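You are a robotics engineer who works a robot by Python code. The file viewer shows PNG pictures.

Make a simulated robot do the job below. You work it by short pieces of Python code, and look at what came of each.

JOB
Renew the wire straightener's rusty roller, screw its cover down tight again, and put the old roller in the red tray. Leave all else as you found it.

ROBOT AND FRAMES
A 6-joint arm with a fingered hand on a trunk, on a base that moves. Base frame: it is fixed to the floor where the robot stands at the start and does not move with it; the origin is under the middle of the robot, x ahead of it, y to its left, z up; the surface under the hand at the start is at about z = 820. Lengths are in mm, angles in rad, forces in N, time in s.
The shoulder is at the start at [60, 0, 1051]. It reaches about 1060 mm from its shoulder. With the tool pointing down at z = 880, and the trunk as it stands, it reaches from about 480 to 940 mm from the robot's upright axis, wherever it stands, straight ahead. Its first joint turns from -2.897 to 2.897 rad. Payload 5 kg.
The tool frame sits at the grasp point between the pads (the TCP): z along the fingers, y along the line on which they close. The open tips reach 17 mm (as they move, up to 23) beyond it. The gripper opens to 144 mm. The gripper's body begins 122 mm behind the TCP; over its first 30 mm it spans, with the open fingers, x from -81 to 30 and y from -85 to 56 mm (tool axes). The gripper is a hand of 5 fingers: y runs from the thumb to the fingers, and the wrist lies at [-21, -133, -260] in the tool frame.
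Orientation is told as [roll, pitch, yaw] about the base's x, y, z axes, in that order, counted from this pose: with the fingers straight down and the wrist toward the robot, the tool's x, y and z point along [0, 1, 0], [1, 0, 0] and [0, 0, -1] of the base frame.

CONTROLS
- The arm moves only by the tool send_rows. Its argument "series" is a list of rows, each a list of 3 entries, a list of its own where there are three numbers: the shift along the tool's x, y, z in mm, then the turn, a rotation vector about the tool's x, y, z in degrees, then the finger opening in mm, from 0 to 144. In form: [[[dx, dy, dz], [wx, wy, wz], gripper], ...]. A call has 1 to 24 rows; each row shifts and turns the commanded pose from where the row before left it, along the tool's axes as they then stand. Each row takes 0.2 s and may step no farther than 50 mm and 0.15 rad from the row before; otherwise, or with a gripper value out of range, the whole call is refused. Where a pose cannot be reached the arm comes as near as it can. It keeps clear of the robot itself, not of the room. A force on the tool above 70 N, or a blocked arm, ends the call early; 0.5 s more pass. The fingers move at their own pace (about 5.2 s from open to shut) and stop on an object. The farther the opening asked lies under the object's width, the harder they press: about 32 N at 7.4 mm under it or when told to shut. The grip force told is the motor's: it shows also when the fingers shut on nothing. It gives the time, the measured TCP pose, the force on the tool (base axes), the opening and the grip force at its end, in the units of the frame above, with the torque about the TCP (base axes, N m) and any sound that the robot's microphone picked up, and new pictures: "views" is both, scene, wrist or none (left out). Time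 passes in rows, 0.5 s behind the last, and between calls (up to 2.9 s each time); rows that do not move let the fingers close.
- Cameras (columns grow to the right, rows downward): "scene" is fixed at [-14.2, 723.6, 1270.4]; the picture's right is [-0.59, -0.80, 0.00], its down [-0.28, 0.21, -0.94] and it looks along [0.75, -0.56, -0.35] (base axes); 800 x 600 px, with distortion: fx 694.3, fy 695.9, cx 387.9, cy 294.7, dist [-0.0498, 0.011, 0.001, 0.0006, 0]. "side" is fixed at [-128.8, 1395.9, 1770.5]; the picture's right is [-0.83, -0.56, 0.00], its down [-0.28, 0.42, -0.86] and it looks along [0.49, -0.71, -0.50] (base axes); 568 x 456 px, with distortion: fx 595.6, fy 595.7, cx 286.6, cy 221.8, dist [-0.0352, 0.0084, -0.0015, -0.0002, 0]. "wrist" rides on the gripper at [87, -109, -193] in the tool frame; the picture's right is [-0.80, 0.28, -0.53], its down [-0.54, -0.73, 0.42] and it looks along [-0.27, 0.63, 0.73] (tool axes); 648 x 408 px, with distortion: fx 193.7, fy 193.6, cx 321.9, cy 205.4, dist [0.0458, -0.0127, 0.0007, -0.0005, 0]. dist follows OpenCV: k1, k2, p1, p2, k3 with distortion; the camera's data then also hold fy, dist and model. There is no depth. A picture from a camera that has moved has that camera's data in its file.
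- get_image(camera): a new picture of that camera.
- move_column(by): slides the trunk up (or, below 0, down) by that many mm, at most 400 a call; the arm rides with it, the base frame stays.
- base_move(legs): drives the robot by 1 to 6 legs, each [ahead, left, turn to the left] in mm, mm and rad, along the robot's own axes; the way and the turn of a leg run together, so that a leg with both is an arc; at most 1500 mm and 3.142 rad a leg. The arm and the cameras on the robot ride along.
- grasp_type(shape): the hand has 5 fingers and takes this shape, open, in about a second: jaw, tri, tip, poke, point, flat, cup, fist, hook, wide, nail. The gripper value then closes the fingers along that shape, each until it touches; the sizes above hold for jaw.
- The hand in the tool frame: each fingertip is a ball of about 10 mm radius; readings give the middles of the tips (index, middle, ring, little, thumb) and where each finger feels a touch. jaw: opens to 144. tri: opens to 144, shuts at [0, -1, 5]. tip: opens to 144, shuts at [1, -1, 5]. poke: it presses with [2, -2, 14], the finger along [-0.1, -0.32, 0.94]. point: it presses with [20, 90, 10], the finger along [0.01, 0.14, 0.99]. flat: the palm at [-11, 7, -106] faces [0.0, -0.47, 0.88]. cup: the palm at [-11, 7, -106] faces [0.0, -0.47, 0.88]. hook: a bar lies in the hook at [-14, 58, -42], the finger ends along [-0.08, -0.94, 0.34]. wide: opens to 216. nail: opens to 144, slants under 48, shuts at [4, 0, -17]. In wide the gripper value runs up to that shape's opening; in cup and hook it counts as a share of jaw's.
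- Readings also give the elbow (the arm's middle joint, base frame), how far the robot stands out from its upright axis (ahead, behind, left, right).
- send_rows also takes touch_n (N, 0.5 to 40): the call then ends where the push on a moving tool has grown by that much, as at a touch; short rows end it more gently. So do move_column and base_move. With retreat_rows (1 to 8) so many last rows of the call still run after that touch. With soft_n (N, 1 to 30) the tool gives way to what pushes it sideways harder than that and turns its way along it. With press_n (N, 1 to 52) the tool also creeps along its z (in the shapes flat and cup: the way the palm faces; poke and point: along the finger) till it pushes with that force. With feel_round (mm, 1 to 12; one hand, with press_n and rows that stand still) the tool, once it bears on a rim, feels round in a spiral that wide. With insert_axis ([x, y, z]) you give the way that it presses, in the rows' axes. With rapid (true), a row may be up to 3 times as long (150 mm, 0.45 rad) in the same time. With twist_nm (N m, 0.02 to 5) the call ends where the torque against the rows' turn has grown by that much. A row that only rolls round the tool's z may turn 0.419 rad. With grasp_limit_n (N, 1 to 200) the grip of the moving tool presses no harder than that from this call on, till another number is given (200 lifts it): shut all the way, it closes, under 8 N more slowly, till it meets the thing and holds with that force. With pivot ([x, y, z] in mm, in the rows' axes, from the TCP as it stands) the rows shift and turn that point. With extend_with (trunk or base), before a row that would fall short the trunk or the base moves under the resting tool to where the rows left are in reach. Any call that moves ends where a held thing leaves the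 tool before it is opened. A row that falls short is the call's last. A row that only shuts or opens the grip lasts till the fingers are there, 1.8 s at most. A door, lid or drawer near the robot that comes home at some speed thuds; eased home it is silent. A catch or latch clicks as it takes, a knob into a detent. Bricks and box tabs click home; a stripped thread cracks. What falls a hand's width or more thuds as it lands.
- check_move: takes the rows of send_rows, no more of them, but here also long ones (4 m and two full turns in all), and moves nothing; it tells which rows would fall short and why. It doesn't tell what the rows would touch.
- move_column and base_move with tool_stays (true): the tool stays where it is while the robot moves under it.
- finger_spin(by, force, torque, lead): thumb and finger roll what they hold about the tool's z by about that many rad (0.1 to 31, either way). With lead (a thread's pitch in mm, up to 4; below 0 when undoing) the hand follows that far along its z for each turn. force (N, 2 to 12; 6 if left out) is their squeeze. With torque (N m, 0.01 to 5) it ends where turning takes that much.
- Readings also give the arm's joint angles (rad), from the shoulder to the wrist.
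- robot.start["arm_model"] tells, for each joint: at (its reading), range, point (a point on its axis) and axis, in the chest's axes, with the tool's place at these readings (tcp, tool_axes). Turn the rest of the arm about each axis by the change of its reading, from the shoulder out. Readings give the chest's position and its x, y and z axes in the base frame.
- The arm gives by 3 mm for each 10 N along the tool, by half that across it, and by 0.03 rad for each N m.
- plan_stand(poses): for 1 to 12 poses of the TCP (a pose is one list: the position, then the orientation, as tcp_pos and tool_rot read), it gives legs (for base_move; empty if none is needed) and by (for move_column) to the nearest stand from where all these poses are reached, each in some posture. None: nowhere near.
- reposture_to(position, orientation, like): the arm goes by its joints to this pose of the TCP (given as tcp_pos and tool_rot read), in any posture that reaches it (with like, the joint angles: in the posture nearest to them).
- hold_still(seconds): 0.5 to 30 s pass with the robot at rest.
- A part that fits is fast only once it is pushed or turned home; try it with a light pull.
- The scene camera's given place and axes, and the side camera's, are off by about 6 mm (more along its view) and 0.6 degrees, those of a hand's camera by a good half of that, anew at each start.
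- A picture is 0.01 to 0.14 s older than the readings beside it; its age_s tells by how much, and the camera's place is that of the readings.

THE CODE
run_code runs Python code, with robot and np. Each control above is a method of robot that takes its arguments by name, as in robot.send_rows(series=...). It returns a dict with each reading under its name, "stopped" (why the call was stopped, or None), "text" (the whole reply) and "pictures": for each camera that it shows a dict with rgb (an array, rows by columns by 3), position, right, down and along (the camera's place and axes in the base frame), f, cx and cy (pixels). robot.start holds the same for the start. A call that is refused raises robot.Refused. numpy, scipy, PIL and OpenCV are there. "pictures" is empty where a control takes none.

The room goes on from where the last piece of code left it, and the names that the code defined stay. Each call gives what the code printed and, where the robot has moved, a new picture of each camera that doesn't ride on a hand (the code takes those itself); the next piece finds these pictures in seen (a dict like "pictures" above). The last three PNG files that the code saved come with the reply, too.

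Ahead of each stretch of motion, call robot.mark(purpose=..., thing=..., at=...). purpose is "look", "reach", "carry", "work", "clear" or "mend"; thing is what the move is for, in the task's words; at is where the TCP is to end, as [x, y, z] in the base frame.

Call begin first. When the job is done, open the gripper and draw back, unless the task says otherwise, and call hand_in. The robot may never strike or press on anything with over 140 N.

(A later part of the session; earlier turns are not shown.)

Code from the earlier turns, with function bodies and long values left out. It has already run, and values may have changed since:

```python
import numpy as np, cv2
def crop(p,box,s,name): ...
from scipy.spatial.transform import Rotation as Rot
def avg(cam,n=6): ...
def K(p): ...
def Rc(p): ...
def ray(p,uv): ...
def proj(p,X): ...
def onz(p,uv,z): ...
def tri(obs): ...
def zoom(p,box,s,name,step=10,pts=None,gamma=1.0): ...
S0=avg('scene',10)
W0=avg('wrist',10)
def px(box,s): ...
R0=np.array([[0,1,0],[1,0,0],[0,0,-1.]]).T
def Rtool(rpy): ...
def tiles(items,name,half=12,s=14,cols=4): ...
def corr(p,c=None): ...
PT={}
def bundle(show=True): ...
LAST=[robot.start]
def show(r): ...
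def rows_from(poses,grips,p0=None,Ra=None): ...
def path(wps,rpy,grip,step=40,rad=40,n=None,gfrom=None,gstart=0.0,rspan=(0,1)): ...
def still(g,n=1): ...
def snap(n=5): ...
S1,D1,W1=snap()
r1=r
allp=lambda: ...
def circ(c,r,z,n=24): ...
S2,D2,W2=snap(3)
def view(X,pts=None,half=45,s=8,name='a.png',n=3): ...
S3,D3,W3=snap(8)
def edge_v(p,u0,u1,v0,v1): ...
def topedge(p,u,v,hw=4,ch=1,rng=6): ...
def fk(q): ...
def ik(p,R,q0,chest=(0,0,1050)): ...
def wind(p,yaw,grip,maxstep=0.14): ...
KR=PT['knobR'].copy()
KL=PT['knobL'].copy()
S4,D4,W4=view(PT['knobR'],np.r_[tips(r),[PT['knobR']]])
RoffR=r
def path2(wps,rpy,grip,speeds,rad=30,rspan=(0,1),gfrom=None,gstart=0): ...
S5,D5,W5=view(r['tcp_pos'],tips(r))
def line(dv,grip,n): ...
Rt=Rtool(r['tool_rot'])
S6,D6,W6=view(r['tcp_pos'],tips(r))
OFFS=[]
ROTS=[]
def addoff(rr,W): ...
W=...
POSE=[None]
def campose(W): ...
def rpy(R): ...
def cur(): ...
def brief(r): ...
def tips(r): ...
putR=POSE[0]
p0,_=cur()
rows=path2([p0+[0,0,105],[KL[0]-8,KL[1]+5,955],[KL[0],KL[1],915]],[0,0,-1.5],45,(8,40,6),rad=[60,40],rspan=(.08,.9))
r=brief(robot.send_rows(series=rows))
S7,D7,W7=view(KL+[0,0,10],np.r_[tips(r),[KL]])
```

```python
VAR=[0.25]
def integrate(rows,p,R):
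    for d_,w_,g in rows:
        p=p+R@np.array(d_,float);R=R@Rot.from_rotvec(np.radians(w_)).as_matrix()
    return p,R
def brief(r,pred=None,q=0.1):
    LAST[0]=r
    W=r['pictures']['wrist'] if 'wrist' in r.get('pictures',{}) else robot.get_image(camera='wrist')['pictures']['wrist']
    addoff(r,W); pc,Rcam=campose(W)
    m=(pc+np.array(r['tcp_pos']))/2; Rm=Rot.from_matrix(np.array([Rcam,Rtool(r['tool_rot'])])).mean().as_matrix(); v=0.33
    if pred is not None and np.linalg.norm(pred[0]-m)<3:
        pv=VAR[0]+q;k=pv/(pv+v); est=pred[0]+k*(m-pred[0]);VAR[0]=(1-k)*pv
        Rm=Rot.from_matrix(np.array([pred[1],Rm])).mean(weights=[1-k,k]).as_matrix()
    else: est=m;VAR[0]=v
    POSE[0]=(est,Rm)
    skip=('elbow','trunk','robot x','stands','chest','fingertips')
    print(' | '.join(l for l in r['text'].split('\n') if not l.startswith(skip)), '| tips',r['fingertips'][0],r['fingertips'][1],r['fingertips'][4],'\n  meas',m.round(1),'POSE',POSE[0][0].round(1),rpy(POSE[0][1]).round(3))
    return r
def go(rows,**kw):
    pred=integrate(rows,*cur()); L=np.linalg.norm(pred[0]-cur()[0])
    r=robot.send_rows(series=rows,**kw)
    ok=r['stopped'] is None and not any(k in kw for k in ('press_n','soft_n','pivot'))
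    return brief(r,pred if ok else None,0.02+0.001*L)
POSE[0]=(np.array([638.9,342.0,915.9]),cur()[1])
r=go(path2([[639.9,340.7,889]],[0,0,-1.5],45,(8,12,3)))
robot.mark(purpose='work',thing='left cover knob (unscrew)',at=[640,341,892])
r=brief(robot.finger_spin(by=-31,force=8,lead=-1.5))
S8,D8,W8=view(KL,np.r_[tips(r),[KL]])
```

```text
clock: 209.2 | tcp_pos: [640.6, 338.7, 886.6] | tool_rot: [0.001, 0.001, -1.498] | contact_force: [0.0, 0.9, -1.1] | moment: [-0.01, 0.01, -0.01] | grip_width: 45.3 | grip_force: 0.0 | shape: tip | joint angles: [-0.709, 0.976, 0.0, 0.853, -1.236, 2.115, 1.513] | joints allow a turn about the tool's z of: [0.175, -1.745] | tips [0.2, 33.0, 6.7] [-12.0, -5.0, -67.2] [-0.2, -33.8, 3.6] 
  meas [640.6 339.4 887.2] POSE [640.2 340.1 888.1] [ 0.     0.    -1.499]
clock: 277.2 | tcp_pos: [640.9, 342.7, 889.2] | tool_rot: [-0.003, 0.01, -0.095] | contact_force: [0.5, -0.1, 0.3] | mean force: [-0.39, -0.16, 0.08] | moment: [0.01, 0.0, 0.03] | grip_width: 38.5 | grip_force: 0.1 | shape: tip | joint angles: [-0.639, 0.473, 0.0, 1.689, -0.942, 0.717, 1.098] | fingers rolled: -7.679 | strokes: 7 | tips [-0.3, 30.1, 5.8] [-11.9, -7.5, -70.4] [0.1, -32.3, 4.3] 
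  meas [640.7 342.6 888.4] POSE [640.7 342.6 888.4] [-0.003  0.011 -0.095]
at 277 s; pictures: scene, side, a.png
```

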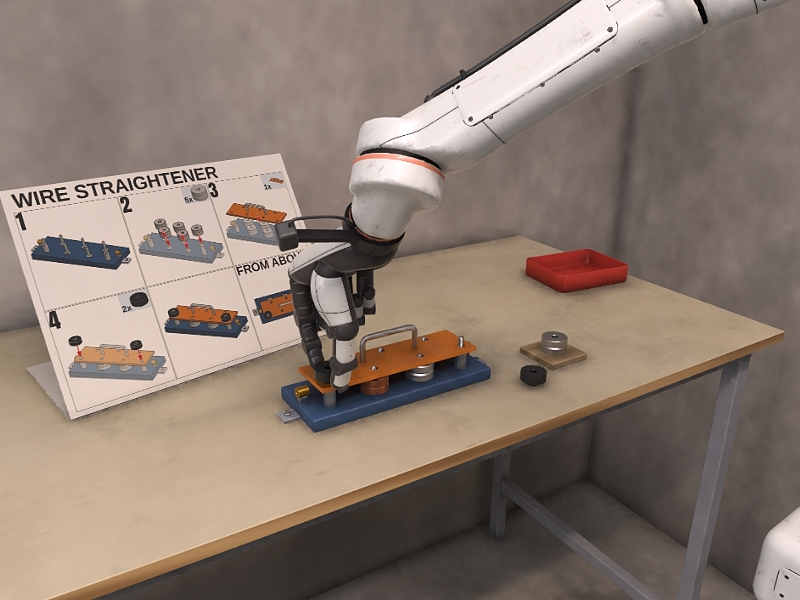

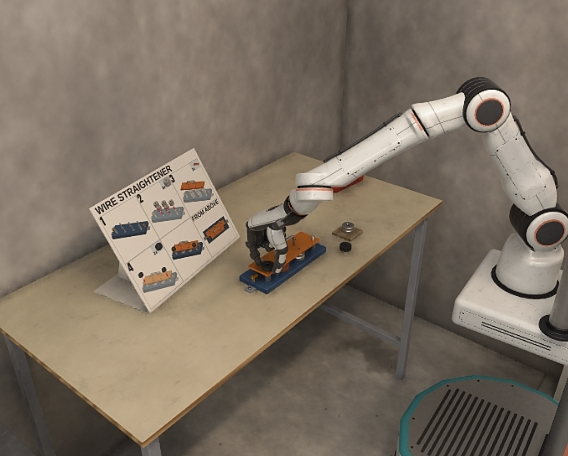

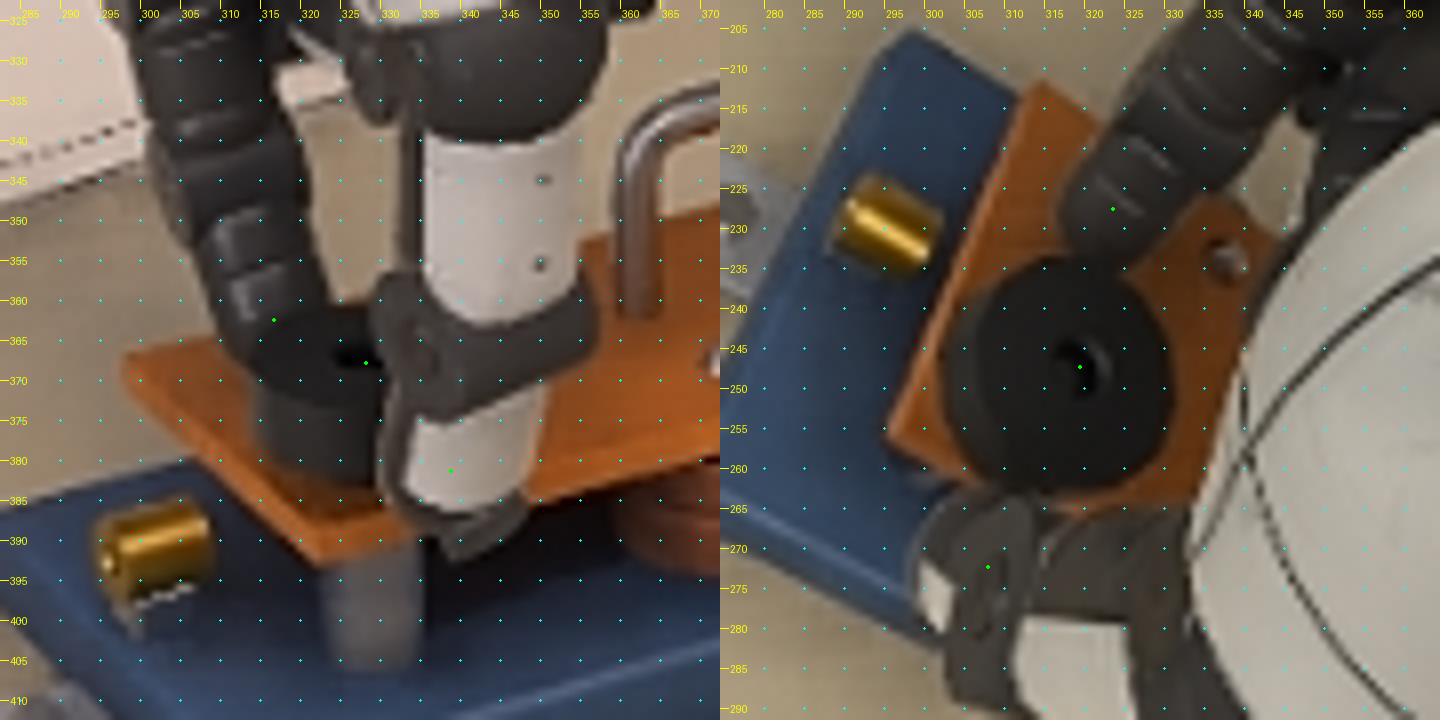

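```python
tot=7.679
for i in range(2):
    r=go(wind([639.9,340.7,888.7+tot/6.283*1.5],-1.5,43))
    r=brief(robot.finger_spin(by=-31,force=8,lead=-1.5)); tot-=r['fingers rolled']; print('total',tot)
    if r['stopped']: break
S8,D8,W8=view(KL,np.r_[tips(r),[KL]])
```

```text
clock: 280.5 | tcp_pos: [640.4, 341.4, 890.8] | tool_rot: [0.003, -0.001, -1.497] | contact_force: [-0.1, -0.1, 0.1] | moment: [-0.02, 0.01, -0.01] | grip_width: 40.4 | grip_force: 0.0 | shape: tip | joint angles: [-0.71, 0.974, 0.0, 0.85, -1.243, 2.122, 1.508] | joints allow a turn about the tool's z of: [0.175, -1.745] | tips [-0.4, 31.8, 6.1] [-12.6, -5.6, -66.8] [0.0, -33.2, 3.6] 
  meas [640.6 341.3 891.4] POSE [640.2 341.  891. ] [ 1.000e-03 -0.000e+00 -1.498e+00]
clock: 350.4 | tcp_pos: [640.0, 341.1, 892.8] | tool_rot: [-0.015, -0.003, -0.08] | contact_force: [0.4, -0.4, 0.0] | mean force: [-0.05, 0.05, 0.05] | moment: [0.03, 0.03, -0.03] | grip_width: 44.3 | grip_force: 0.0 | shape: tip | joint angles: [-0.644, 0.463, 0.0, 1.7, -0.969, 0.721, 1.101] | fingers rolled: -7.679 | strokes: 7 | tips [-0.1, 32.9, 5.5] [-11.6, -5.0, -68.3] [0.4, -34.3, 5.2] 
  meas [639.7 341.2 892.6] POSE [639.7 341.2 892.6] [-0.016 -0.003 -0.08 ]
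total 15.358
clock: 353.6 | tcp_pos: [640.5, 341.6, 892.7] | tool_rot: [0.002, 0.004, -1.501] | contact_force: [0.6, -0.8, -0.2] | moment: [-0.01, -0.01, 0.01] | grip_width: 41.7 | grip_force: 0.0 | shape: tip | joint angles: [-0.709, 0.974, 0.0, 0.845, -1.243, 2.128, 1.504] | joints allow a turn about the tool's z of: [0.175, -1.745] | tips [0.2, 31.7, 5.6] [-11.6, -5.0, -68.3] [0.1, -33.8, 5.0] 
  meas [640.2 342.4 892.6] POSE [640.1 341.6 892.5] [ 1.000e-03  2.000e-03 -1.501e+00]
clock: 421.5 | tcp_pos: [641.6, 341.8, 894.8] | tool_rot: [-0.021, -0.004, -0.1] | contact_force: [0.2, 0.3, 0.2] | mean force: [-0.12, -0.15, 0.03] | moment: [0.0, 0.0, -0.01] | grip_width: 42.5 | grip_force: 0.1 | shape: tip | joint angles: [-0.649, 0.469, 0.0, 1.684, -0.981, 0.749, 1.11] | fingers rolled: -7.679 | strokes: 7 | tips [1.0, 31.0, 6.2] [-11.9, -4.7, -71.1] [0.0, -32.4, 4.0] 
  meas [641.4 341.9 894.6] POSE [641.4 341.9 894.6] [-0.021 -0.005 -0.1  ]
total 23.037
at 422 s; pictures: scene, side, a.png
```

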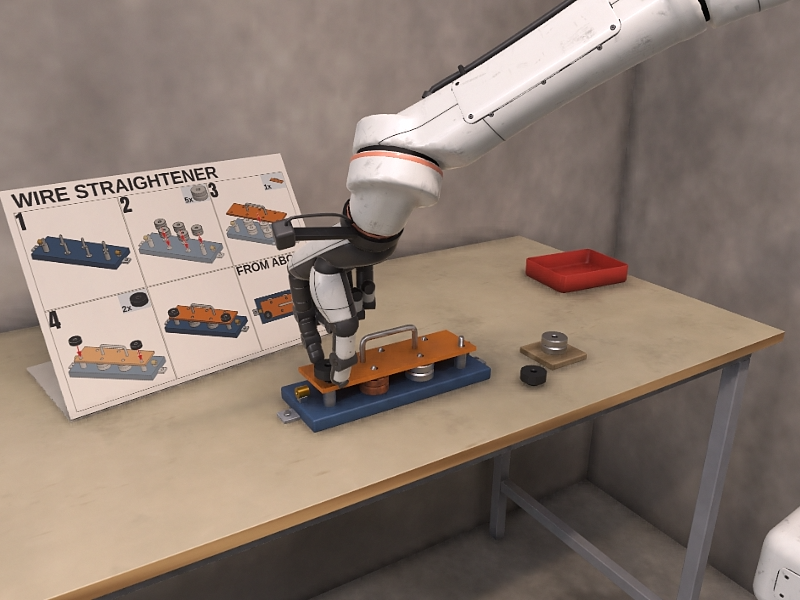

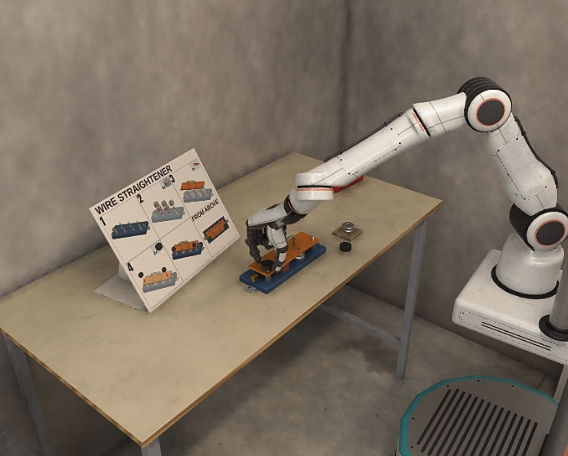

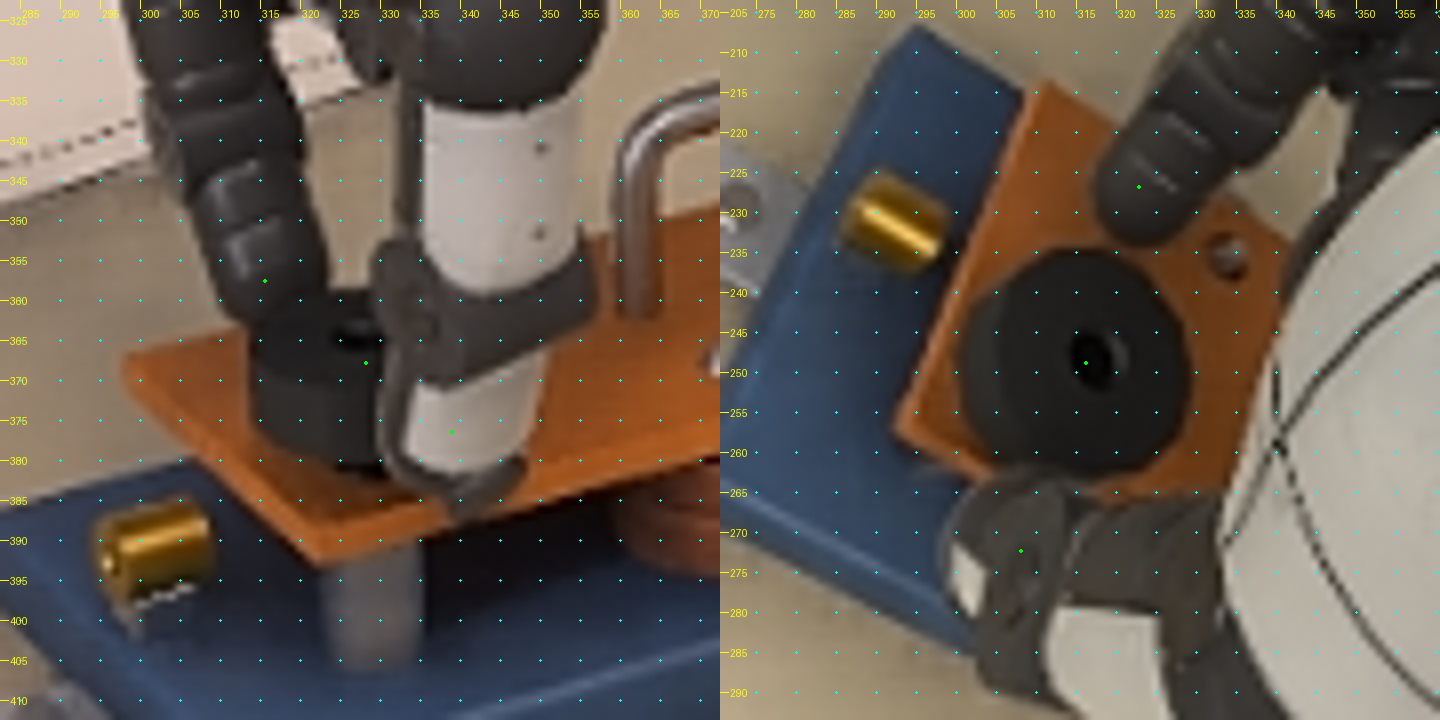

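```python
r=go(wind([639.9,340.7,892.6],-1.5,44))
r=brief(robot.finger_spin(by=-31,force=8,lead=-1.25)); tot-=r['fingers rolled']; print('total',tot)
S8,D8,W8=view(KL,np.r_[tips(r),[KL]])
```

```text
clock: 424.8 | tcp_pos: [639.8, 341.4, 893.1] | tool_rot: [0.004, -0.001, -1.497] | contact_force: [1.0, -0.3, 0.6] | moment: [-0.01, -0.03, 0.03] | grip_width: 44.6 | grip_force: 0.1 | shape: tip | joint angles: [-0.712, 0.969, 0.0, 0.853, -1.246, 2.126, 1.506] | joints allow a turn about the tool's z of: [0.175, -1.745] | tips [0.4, 32.9, 7.0] [-11.7, -4.8, -67.5] [-0.4, -32.7, 4.1] 
  meas [640.  341.5 892.9] POSE [640.  341.1 892.7] [ 2.000e-03 -1.000e-03 -1.498e+00]
clock: 457.9 | tcp_pos: [640.2, 341.0, 900.9] | tool_rot: [-0.012, -0.006, -0.09] | contact_force: [-0.5, 0.1, 0.5] | moment: [-0.02, 0.02, 0.02] | grip_width: 31.5 | grip_force: 8.1 | shape: tip | touch: [[-1.6, 17.8, 5.1], -, -, -, [1.9, -18.2, 3.7]] | joint angles: [-0.644, 0.449, 0.0, 1.695, -0.96, 0.738, 1.087] | fingers rolled: -3.246 | strokes: 4 | stopped: it has come off its thread and is still held | tips [0.3, 25.5, 5.2] [-11.7, -3.0, -83.5] [0.1, -26.9, 4.7] 
  meas [640.6 340.8 901.5] POSE [640.6 340.8 901.5] [-0.013 -0.005 -0.09 ]
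total 26.282999999999998
at 458 s; pictures: scene, side, a.png
```

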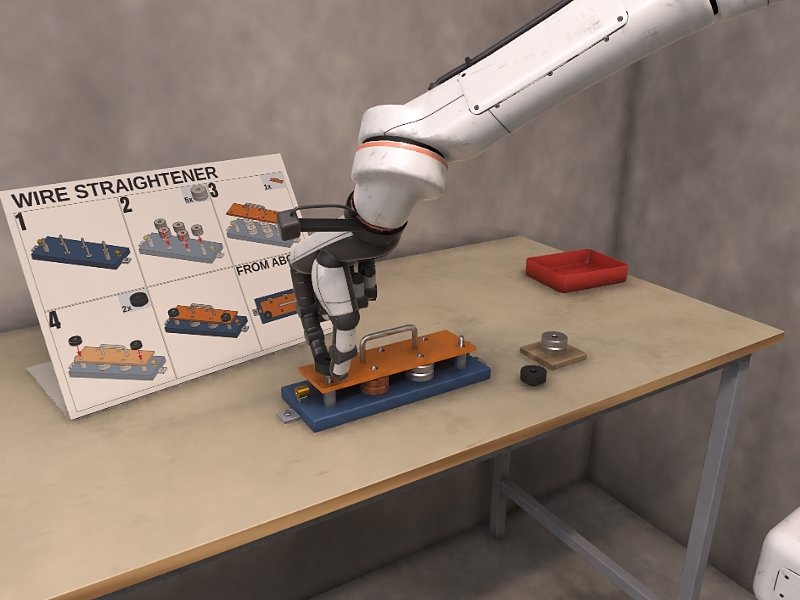

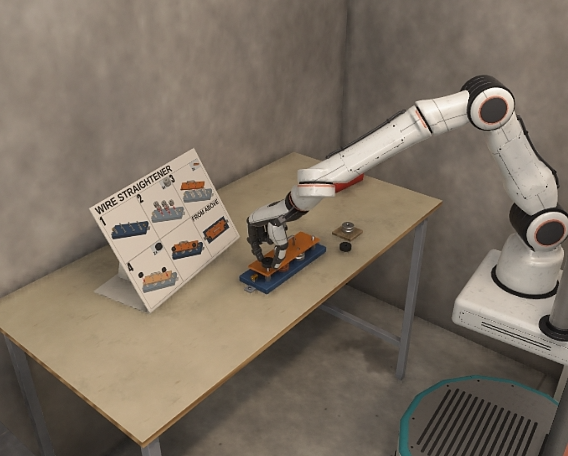

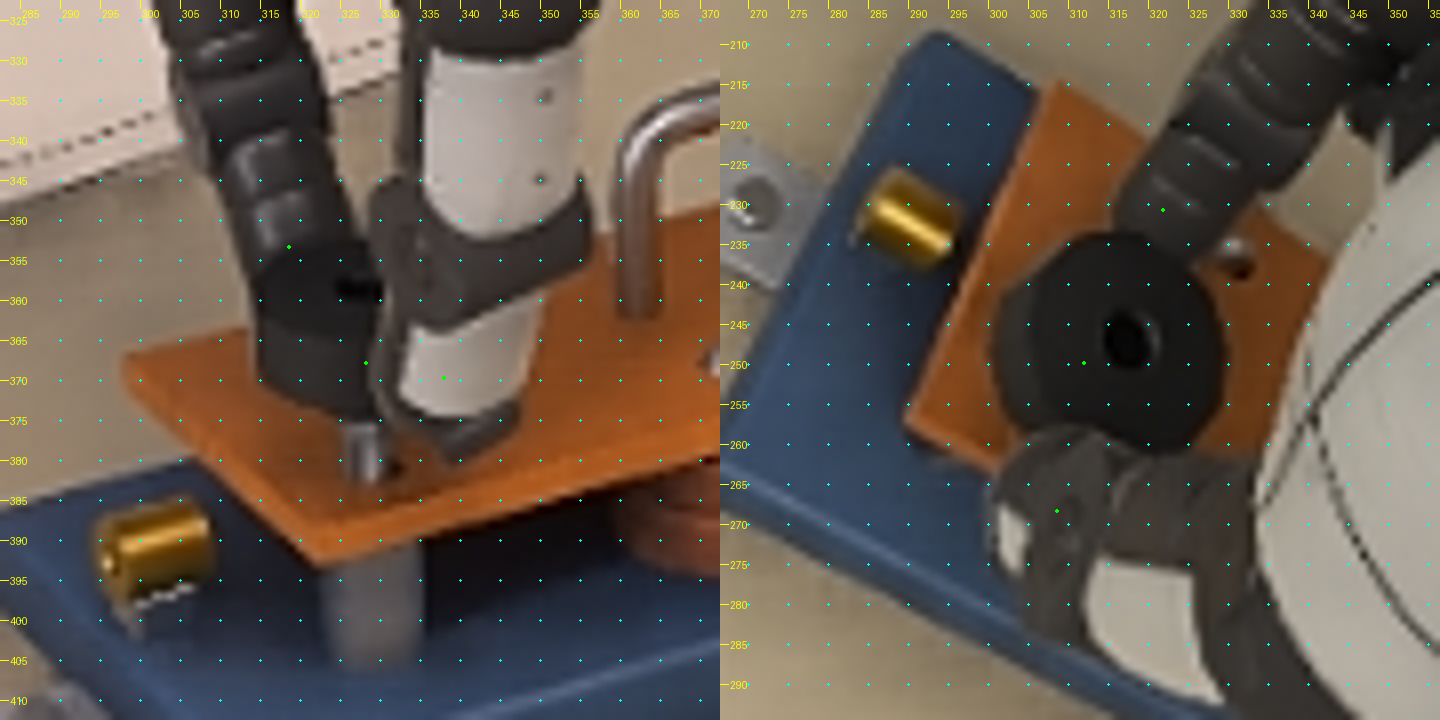

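```python
offL=cur(); WoffL=W8; SoffL=S8
p0,_=cur()
robot.mark(purpose='carry',thing='left cover knob',at=[585,435,839])
r=go(path2([p0+[0,0,28],[590,428,915],[585,435,846]],None,15,(3,30,4),rad=[14,35]),grasp_limit_n=8)
r=go(line([0,0,-10],15,7),touch_n=2.5)
S9,D9,W9=view(cur()[0],tips(r),n=6)
# handle model
ax=(KL-KR);ax[2]=0;ax/=np.linalg.norm(ax);nx=np.array([ax[1],-ax[0],0]);print(ax,np.arctan2(nx[1],nx[0]))
O=(KL+KR)/2
for k in ['pinOld','pinNR','pinFR','pinFL','hL','hR','cFL','cFR','cNR']: print(k,((PT[k]-O)@nx).round(1),((PT[k]-O)@ax).round(1))
Hc=O+nx*21.5
pts=[Hc+ax*a+[0,0,z-Hc[2]] for a in (-40,40) for z in (869.8,880,890)]+[Hc+ax*a+[0,0,901-Hc[2]] for a in (-30,-15,0,15,30)]
tiles([(p,proj(corr(p),Hc)[0],proj(corr(p),pts)) for p in (S0,W0,W1)],'b.png',half=42,s=7,cols=3)
```

```text
clock: 460.5 | tcp_pos: [585.9, 436.0, 845.7] | tool_rot: [-0.012, -0.006, -0.09] | contact_force: [-0.8, 0.6, -0.4] | moment: [-0.03, 0.03, -0.01] | grip_width: 29.4 | grip_force: 8.0 | shape: tip | touch: [[-1.9, 16.3, 6.4], -, -, -, [1.1, -18.4, 4.6]] | joint angles: [-0.833, 0.583, 0.0, 1.637, -1.077, 0.81, 1.33] | joints allow a turn about the tool's z of: [1.396, -0.524] | tips [0.2, 25.0, 6.7] [-11.7, -3.0, -83.5] [-1.3, -27.1, 4.1] 
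  meas [585.5 435.3 846.2] POSE [585.3 435.2 846.1] [-0.013 -0.005 -0.091]
clock: 462.5 | tcp_pos: [585.1, 435.8, 841.1] | tool_rot: [-0.012, -0.006, -0.09] | contact_force: [-0.5, 0.7, 2.0] | moment: [0.0, -0.01, 0.02] | grip_width: 30.7 | grip_force: 7.8 | shape: tip | touch: [[-0.6, 17.1, 6.1], -, -, -, [2.0, -17.6, 4.4]] | joint angles: [-0.833, 0.593, 0.0, 1.641, -1.087, 0.799, 1.349] | joints allow a turn about the tool's z of: [1.396, -0.524] | stopped in row 7: the force on the tool changed by as much as was asked; the commanded pose now lies on the row's line, as far along as the tool got | tips [0.2, 25.0, 6.7] [-11.7, -3.0, -83.5] [0.7, -26.4, 4.2] 
  meas [584.6 435.8 840.4] POSE [584.6 435.8 840.4] [-0.012 -0.006 -0.091]
[0.08371119 0.99649006 0.        ] -0.08380926666097886
pinOld 3.1 35.2
pinNR 3.3 -34.5
pinFR 45.4 -69.4
pinFL 45.3 70.1
hL 24.1 40.4
hR 24.4 -39.7
cFL 57.3 116.0
cFR 57.3 -116.0
cNR -12.4 -115.8
at 463 s; pictures: scene, side, a.png, b.png
```

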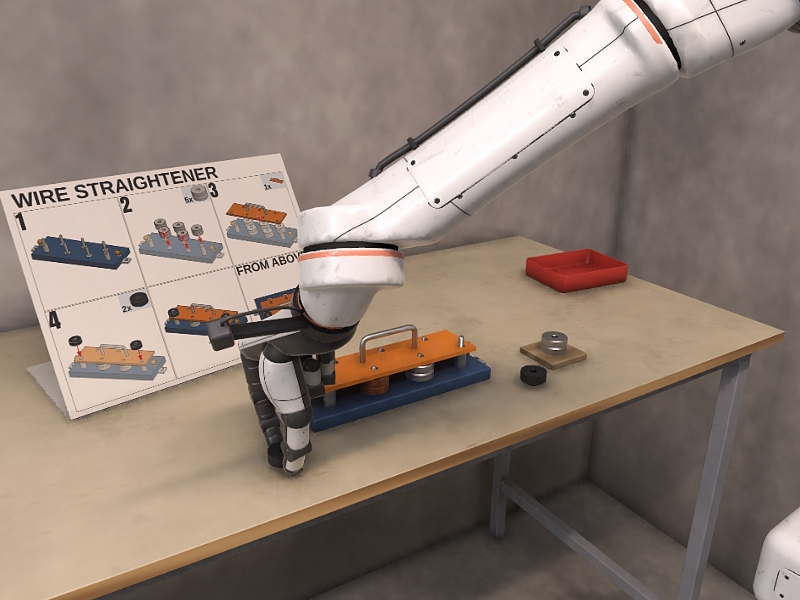

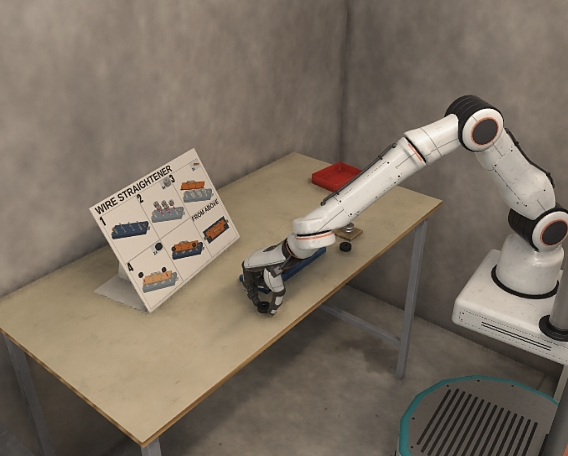

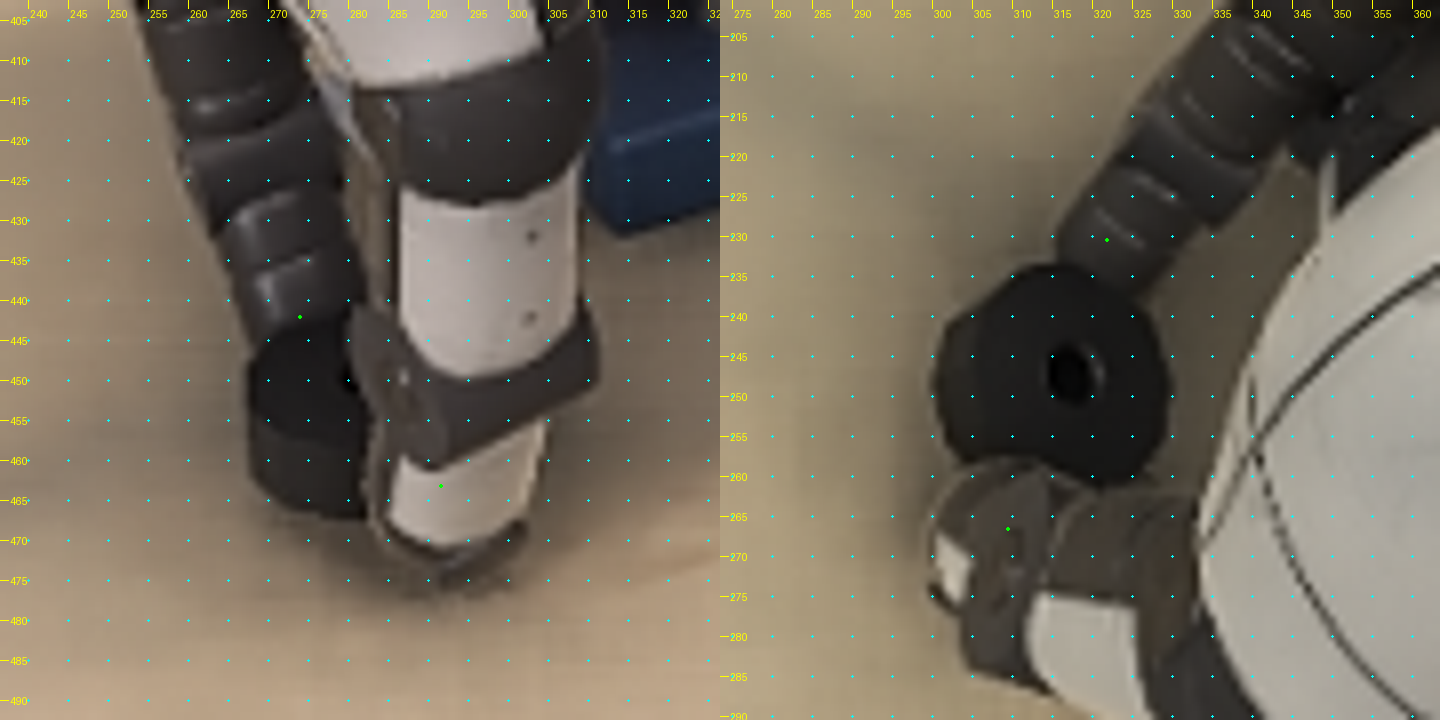

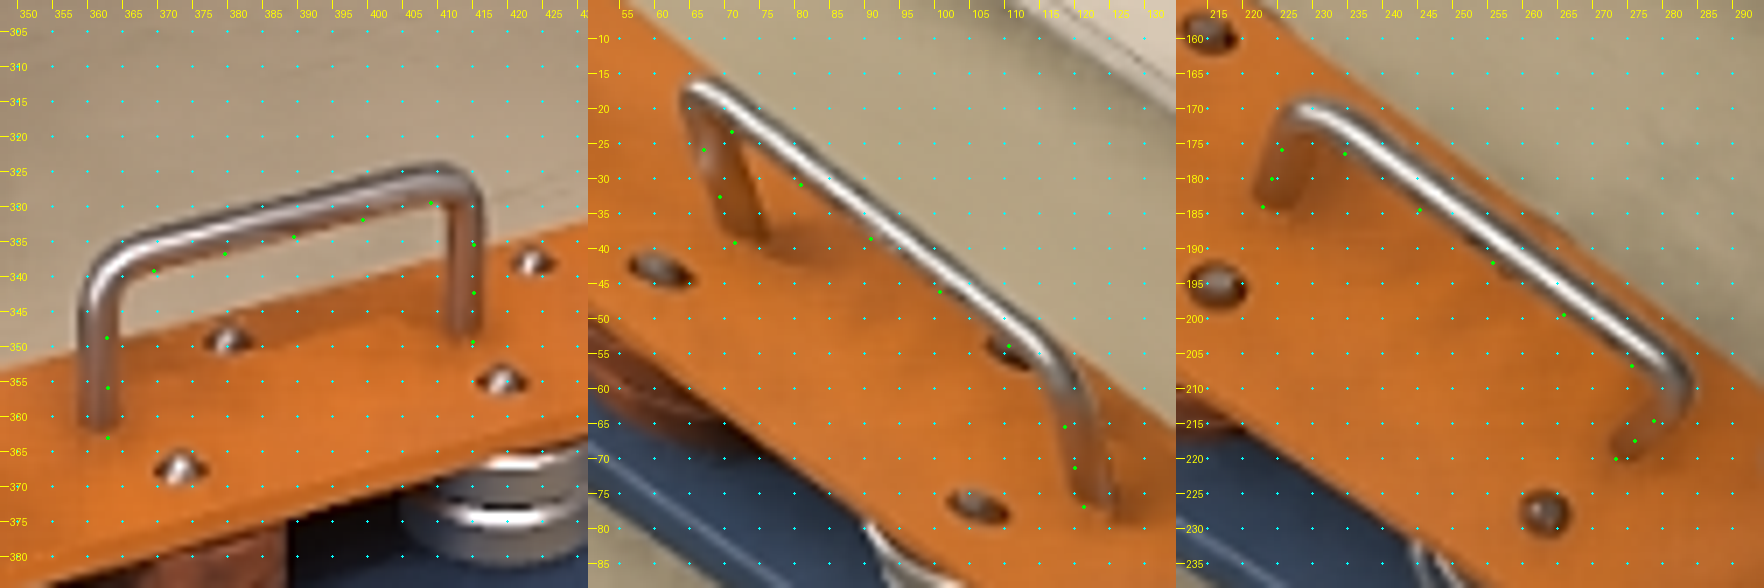

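```python
putL=cur()
YAW=-0.0838
Hc=O+nx*24.3; Hc[2]=903.5
robot.mark(purpose='clear',thing='left cover knob',at=putL[0].round(0).tolist())
r=go(still(45))
p0,_=cur()
robot.mark(purpose='reach',thing='cover handle',at=Hc.round(0).tolist())
r=go(path2([p0+[0,0,115],[Hc[0],Hc[1],960]],[0,0,YAW],70,(8,40,10),rad=[70],gfrom=45,gstart=.1))
r=brief(robot.grasp_type(shape='tri'),cur(),0.02); print(r['fingertips'])
S10,D10,W10=snap(6)
pts=[Hc+ax*a+[0,0,z-Hc[2]] for a in (-40,40) for z in (869.8,880,890)]+[Hc+ax*a for a in (-30,-15,0,15,30)]
tiles([(p,proj(corr(p),Hc)[0],proj(corr(p),pts)) for p in (S10,W0,W10)],'b.png',half=42,s=7,cols=3)
zoom(W10,(60,100,400,340),4.5,'a.png',pts=proj(corr(W10),np.r_[allp(),tips(r)]))
```

```text
clock: 464.0 | tcp_pos: [585.1, 435.8, 840.6] | tool_rot: [-0.012, -0.006, -0.09] | contact_force: [0.4, 0.1, -0.7] | mean force: [-0.11, -0.05, 0.49] | moment: [-0.04, 0.02, -0.01] | grip_width: 44.4 | grip_force: 0.1 | shape: tip | joint angles: [-0.833, 0.593, 0.0, 1.641, -1.087, 0.799, 1.349] | joints allow a turn about the tool's z of: [1.396, -0.524] | tips [-0.4, 33.0, 6.5] [-12.0, -4.8, -70.6] [0.1, -34.0, 4.1] 
  meas [584.6 435.8 840. ] POSE [584.6 435.8 840.2] [-0.012 -0.006 -0.091]
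clock: 466.7 | tcp_pos: [655.3, 237.7, 961.0] | tool_rot: [0.0, 0.004, -0.085] | contact_force: [-0.6, 0.0, -0.5] | moment: [0.01, 0.04, 0.02] | grip_width: 66.8 | grip_force: 0.1 | shape: tip | joint angles: [-0.457, 0.274, 0.0, 1.791, -0.764, 0.681, 0.782] | joints allow a turn about the tool's z of: [1.92, -0.175] | tips [0.1, 45.1, 5.9] [-12.3, -4.8, -67.2] [-0.5, -46.2, 4.0] 
  meas [655.4 237.9 960.6] POSE [655.6 238.6 960.3] [ 0.     0.002 -0.084]
clock: 467.6 | tcp_pos: [655.1, 237.4, 960.5] | tool_rot: [0.0, 0.003, -0.087] | contact_force: [0.1, -0.3, -0.4] | moment: [0.0, -0.05, 0.02] | grip_width: 138.1 | grip_force: 0.1 | shape: tri | joint angles: [-0.457, 0.274, 0.0, 1.792, -0.77, 0.681, 0.787] | tips [11.3, 80.6, 4.9] [-12.8, 75.6, 6.7] [-0.4, -82.3, 3.0] 
  meas [654.7 237.3 960.7] POSE [655.2 238.1 960.5] [-0.     0.002 -0.085]
[[11.3, 80.6, 4.9], [-12.8, 75.6, 6.7], [-35.8, -9.5, -78.9], [-50.2, -12.1, -87.4], [-0.4, -82.3, 3.0]]
at 468 s; pictures: scene, side, b.png, a.png
```

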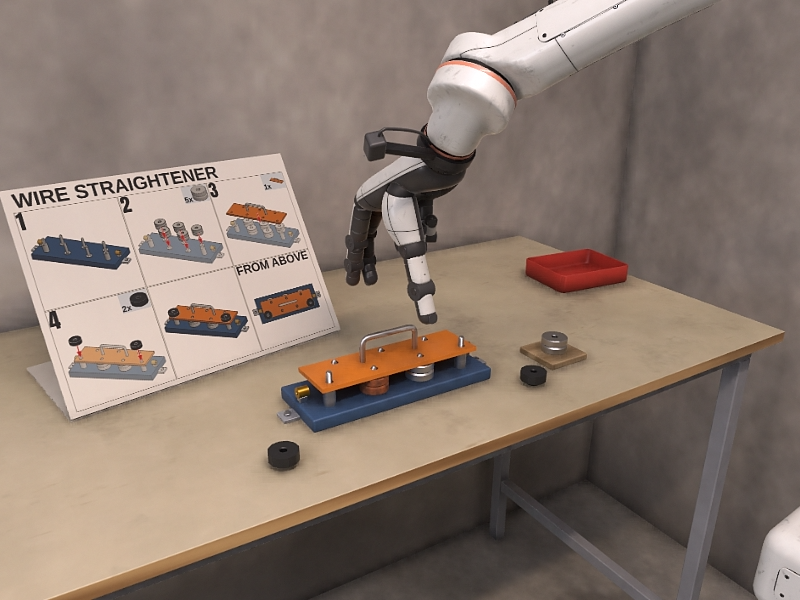

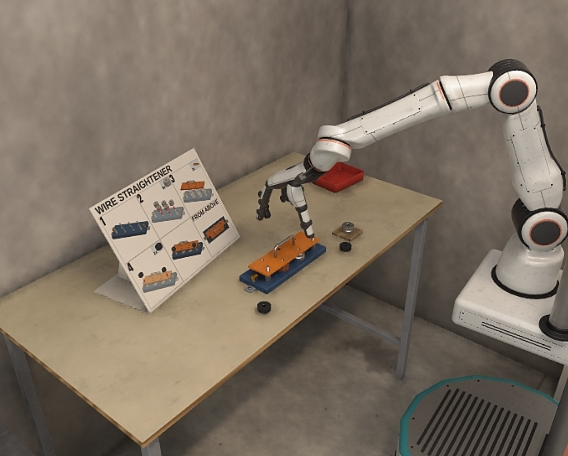

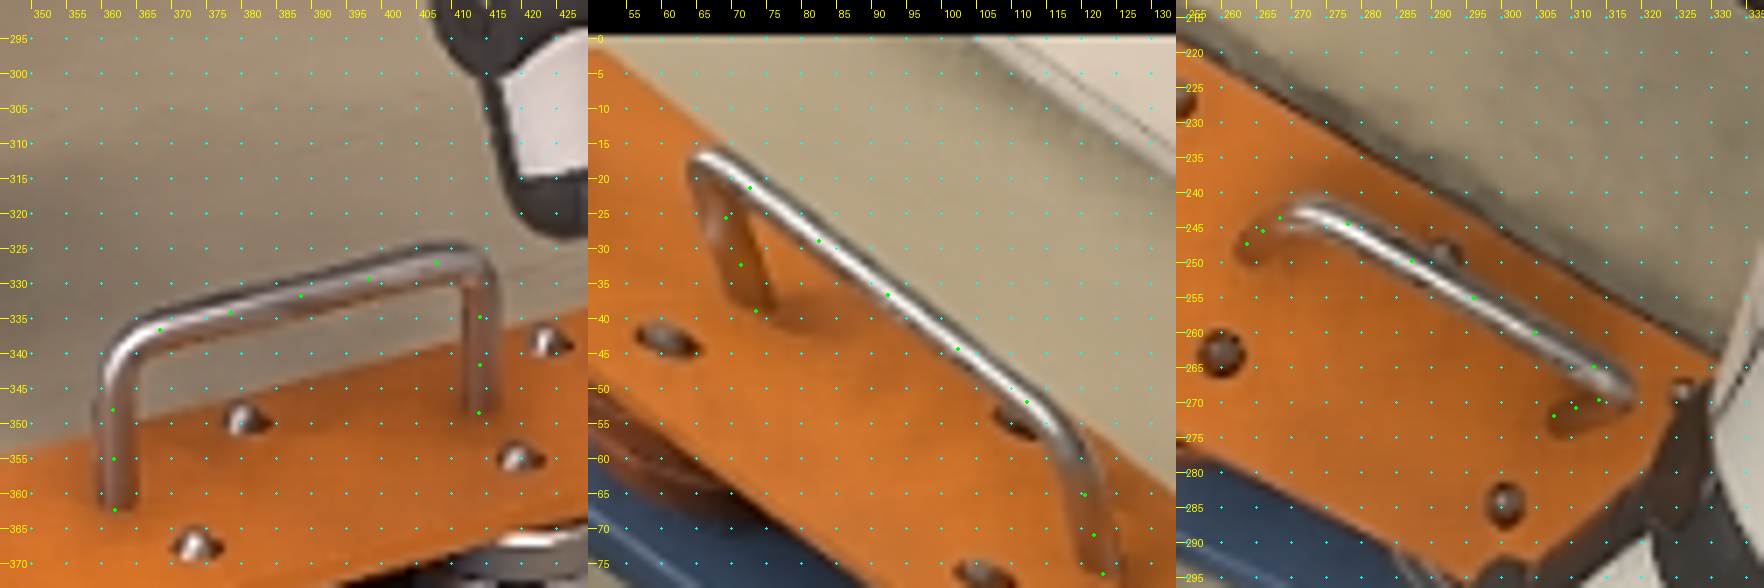

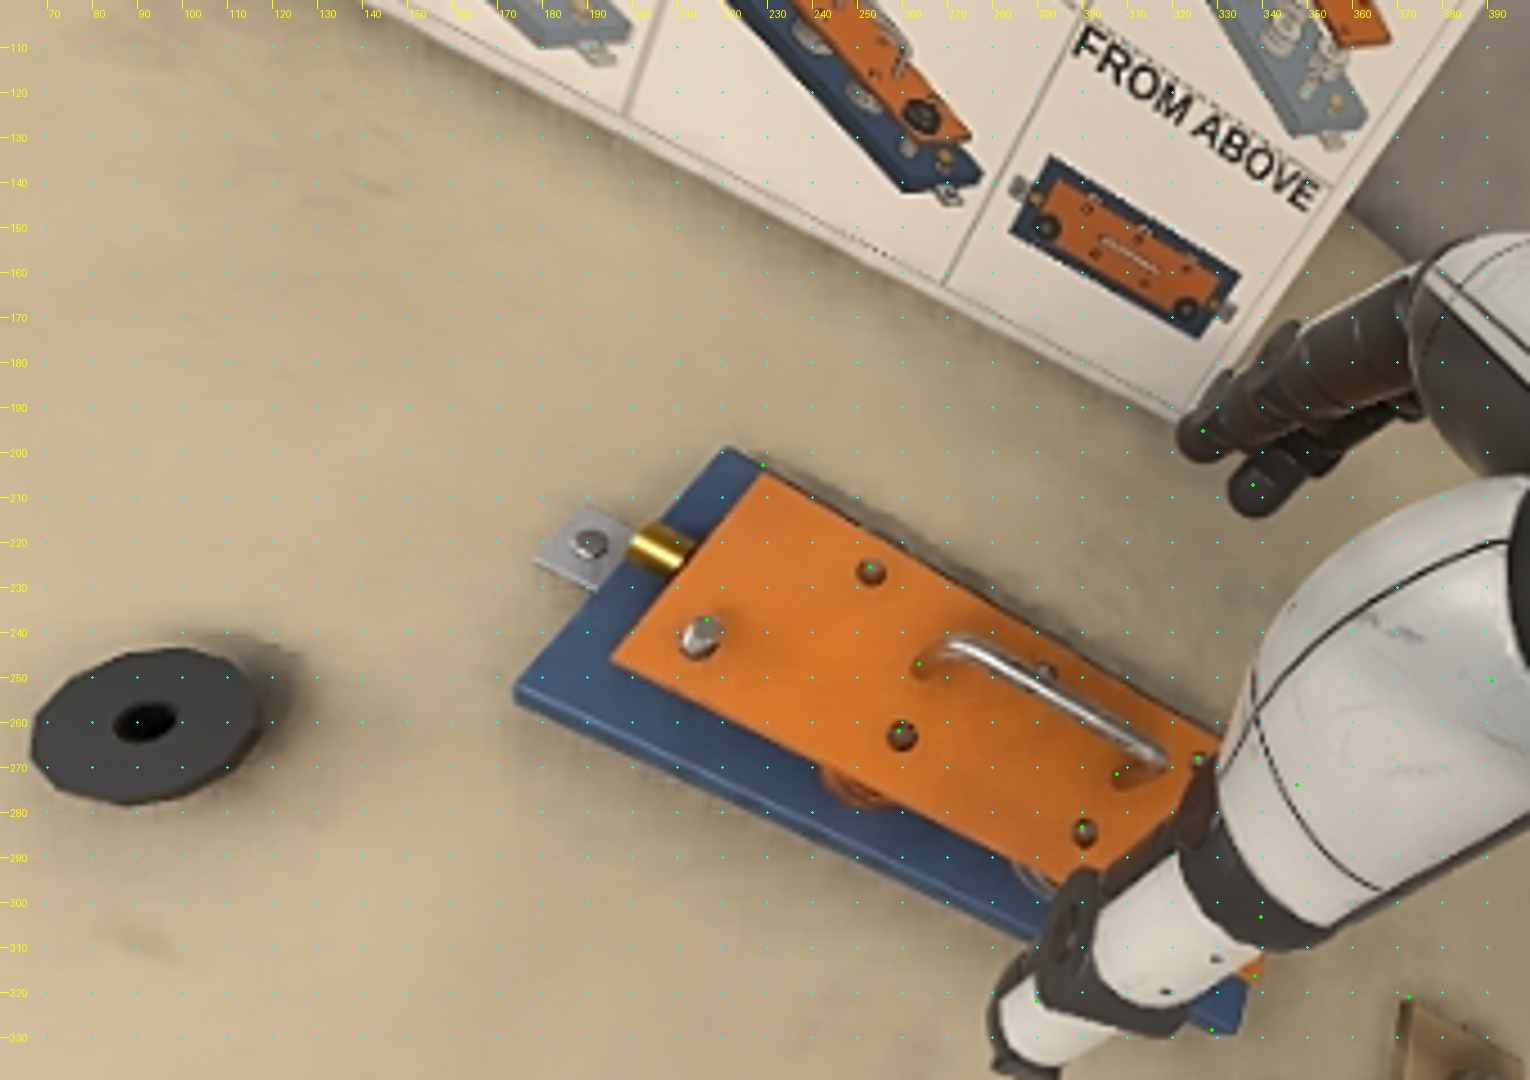

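```python
G=np.array([Hc[0]+0.2,Hc[1],907.5])
rows=path2([G],[0,0,YAW],24,(4,5,3))
print(len(rows))
r=go(rows+still(24,1),grasp_limit_n=20); print(r['fingertips'])
S11,D11,W11=view(Hc,tips(r))
```

```text
11
clock: 470.3 | tcp_pos: [657.2, 239.5, 905.5] | tool_rot: [0.0, 0.003, -0.087] | contact_force: [0.7, 0.5, -0.5] | moment: [0.01, -0.01, -0.01] | grip_width: 25.8 | grip_force: 0.0 | shape: tri | joint angles: [-0.461, 0.347, 0.0, 1.833, -0.859, 0.576, 0.953] | joints allow a turn about the tool's z of: [2.094, -0.175] | tips [12.4, 21.2, 4.9] [-12.8, 22.3, 4.9] [0.4, -23.9, 3.6] 
  meas [657.4 240.1 906.1] POSE [656.5 239.7 907. ] [-0.     0.001 -0.084]
[[12.4, 21.2, 4.9], [-12.8, 22.3, 4.9], [-34.7, -10.3, -78.1], [-51.8, -12.7, -87.2], [0.4, -23.9, 3.6]]
at 470 s; pictures: scene, side, a.png
```

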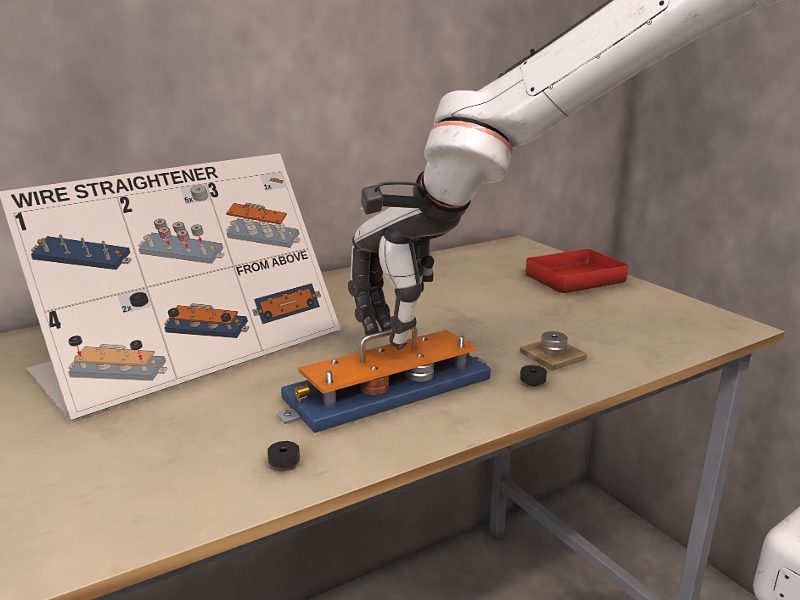

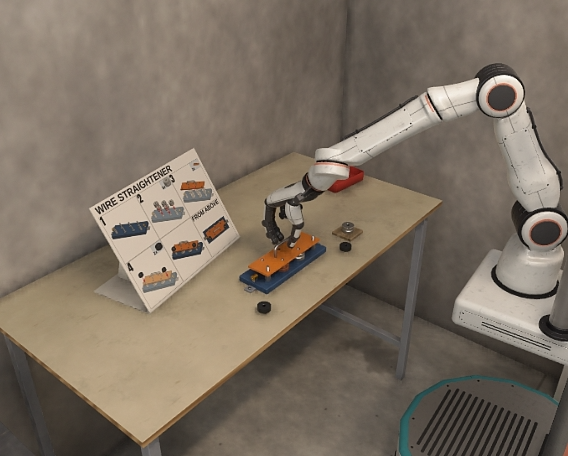

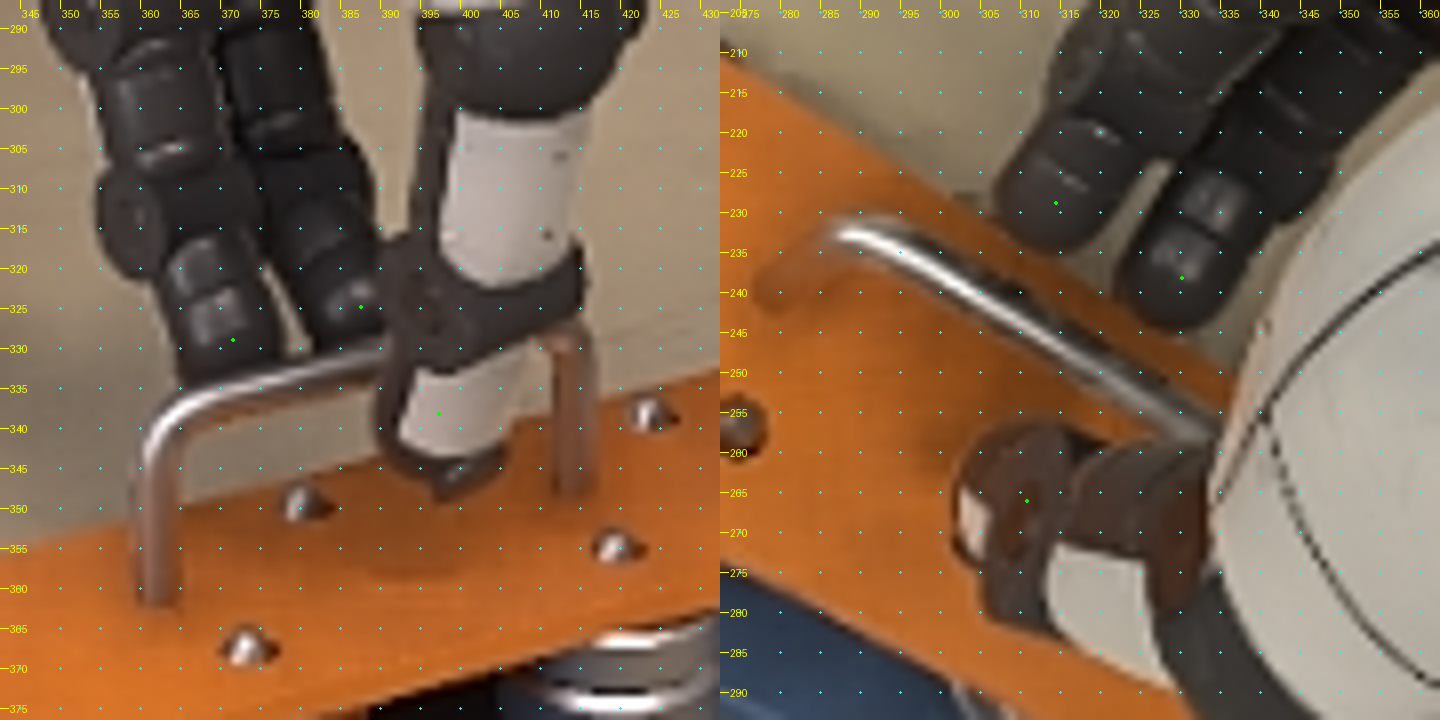

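```python
r=go(still(0,2),grasp_limit_n=20)
S12,D12,W12=view(Hc,tips(r),n=8)
gripC=cur()
```

```text
clock: 472.2 | tcp_pos: [657.3, 239.6, 905.2] | tool_rot: [0.0, 0.003, -0.087] | contact_force: [0.3, 1.0, 0.4] | mean force: [0.14, 0.12, 0.23] | moment: [0.0, -0.01, -0.05] | grip_width: 3.8 | grip_force: 19.5 | shape: tri | touch: [[12.7, 1.5, 3.8], [-12.9, 2.6, 4.0], -, -, [-1.1, -4.5, 3.2]] | joint angles: [-0.461, 0.347, 0.0, 1.834, -0.86, 0.576, 0.956] | joints allow a turn about the tool's z of: [2.094, -0.175] | tips [13.4, 9.0, 5.6] [-13.2, 9.9, 5.1] [-0.4, -14.0, 3.6] 
  meas [657.4 240.1 905.8] POSE [656.8 239.9 906.6] [ 0.     0.002 -0.085]
at 472 s; pictures: scene, side, a.png
```

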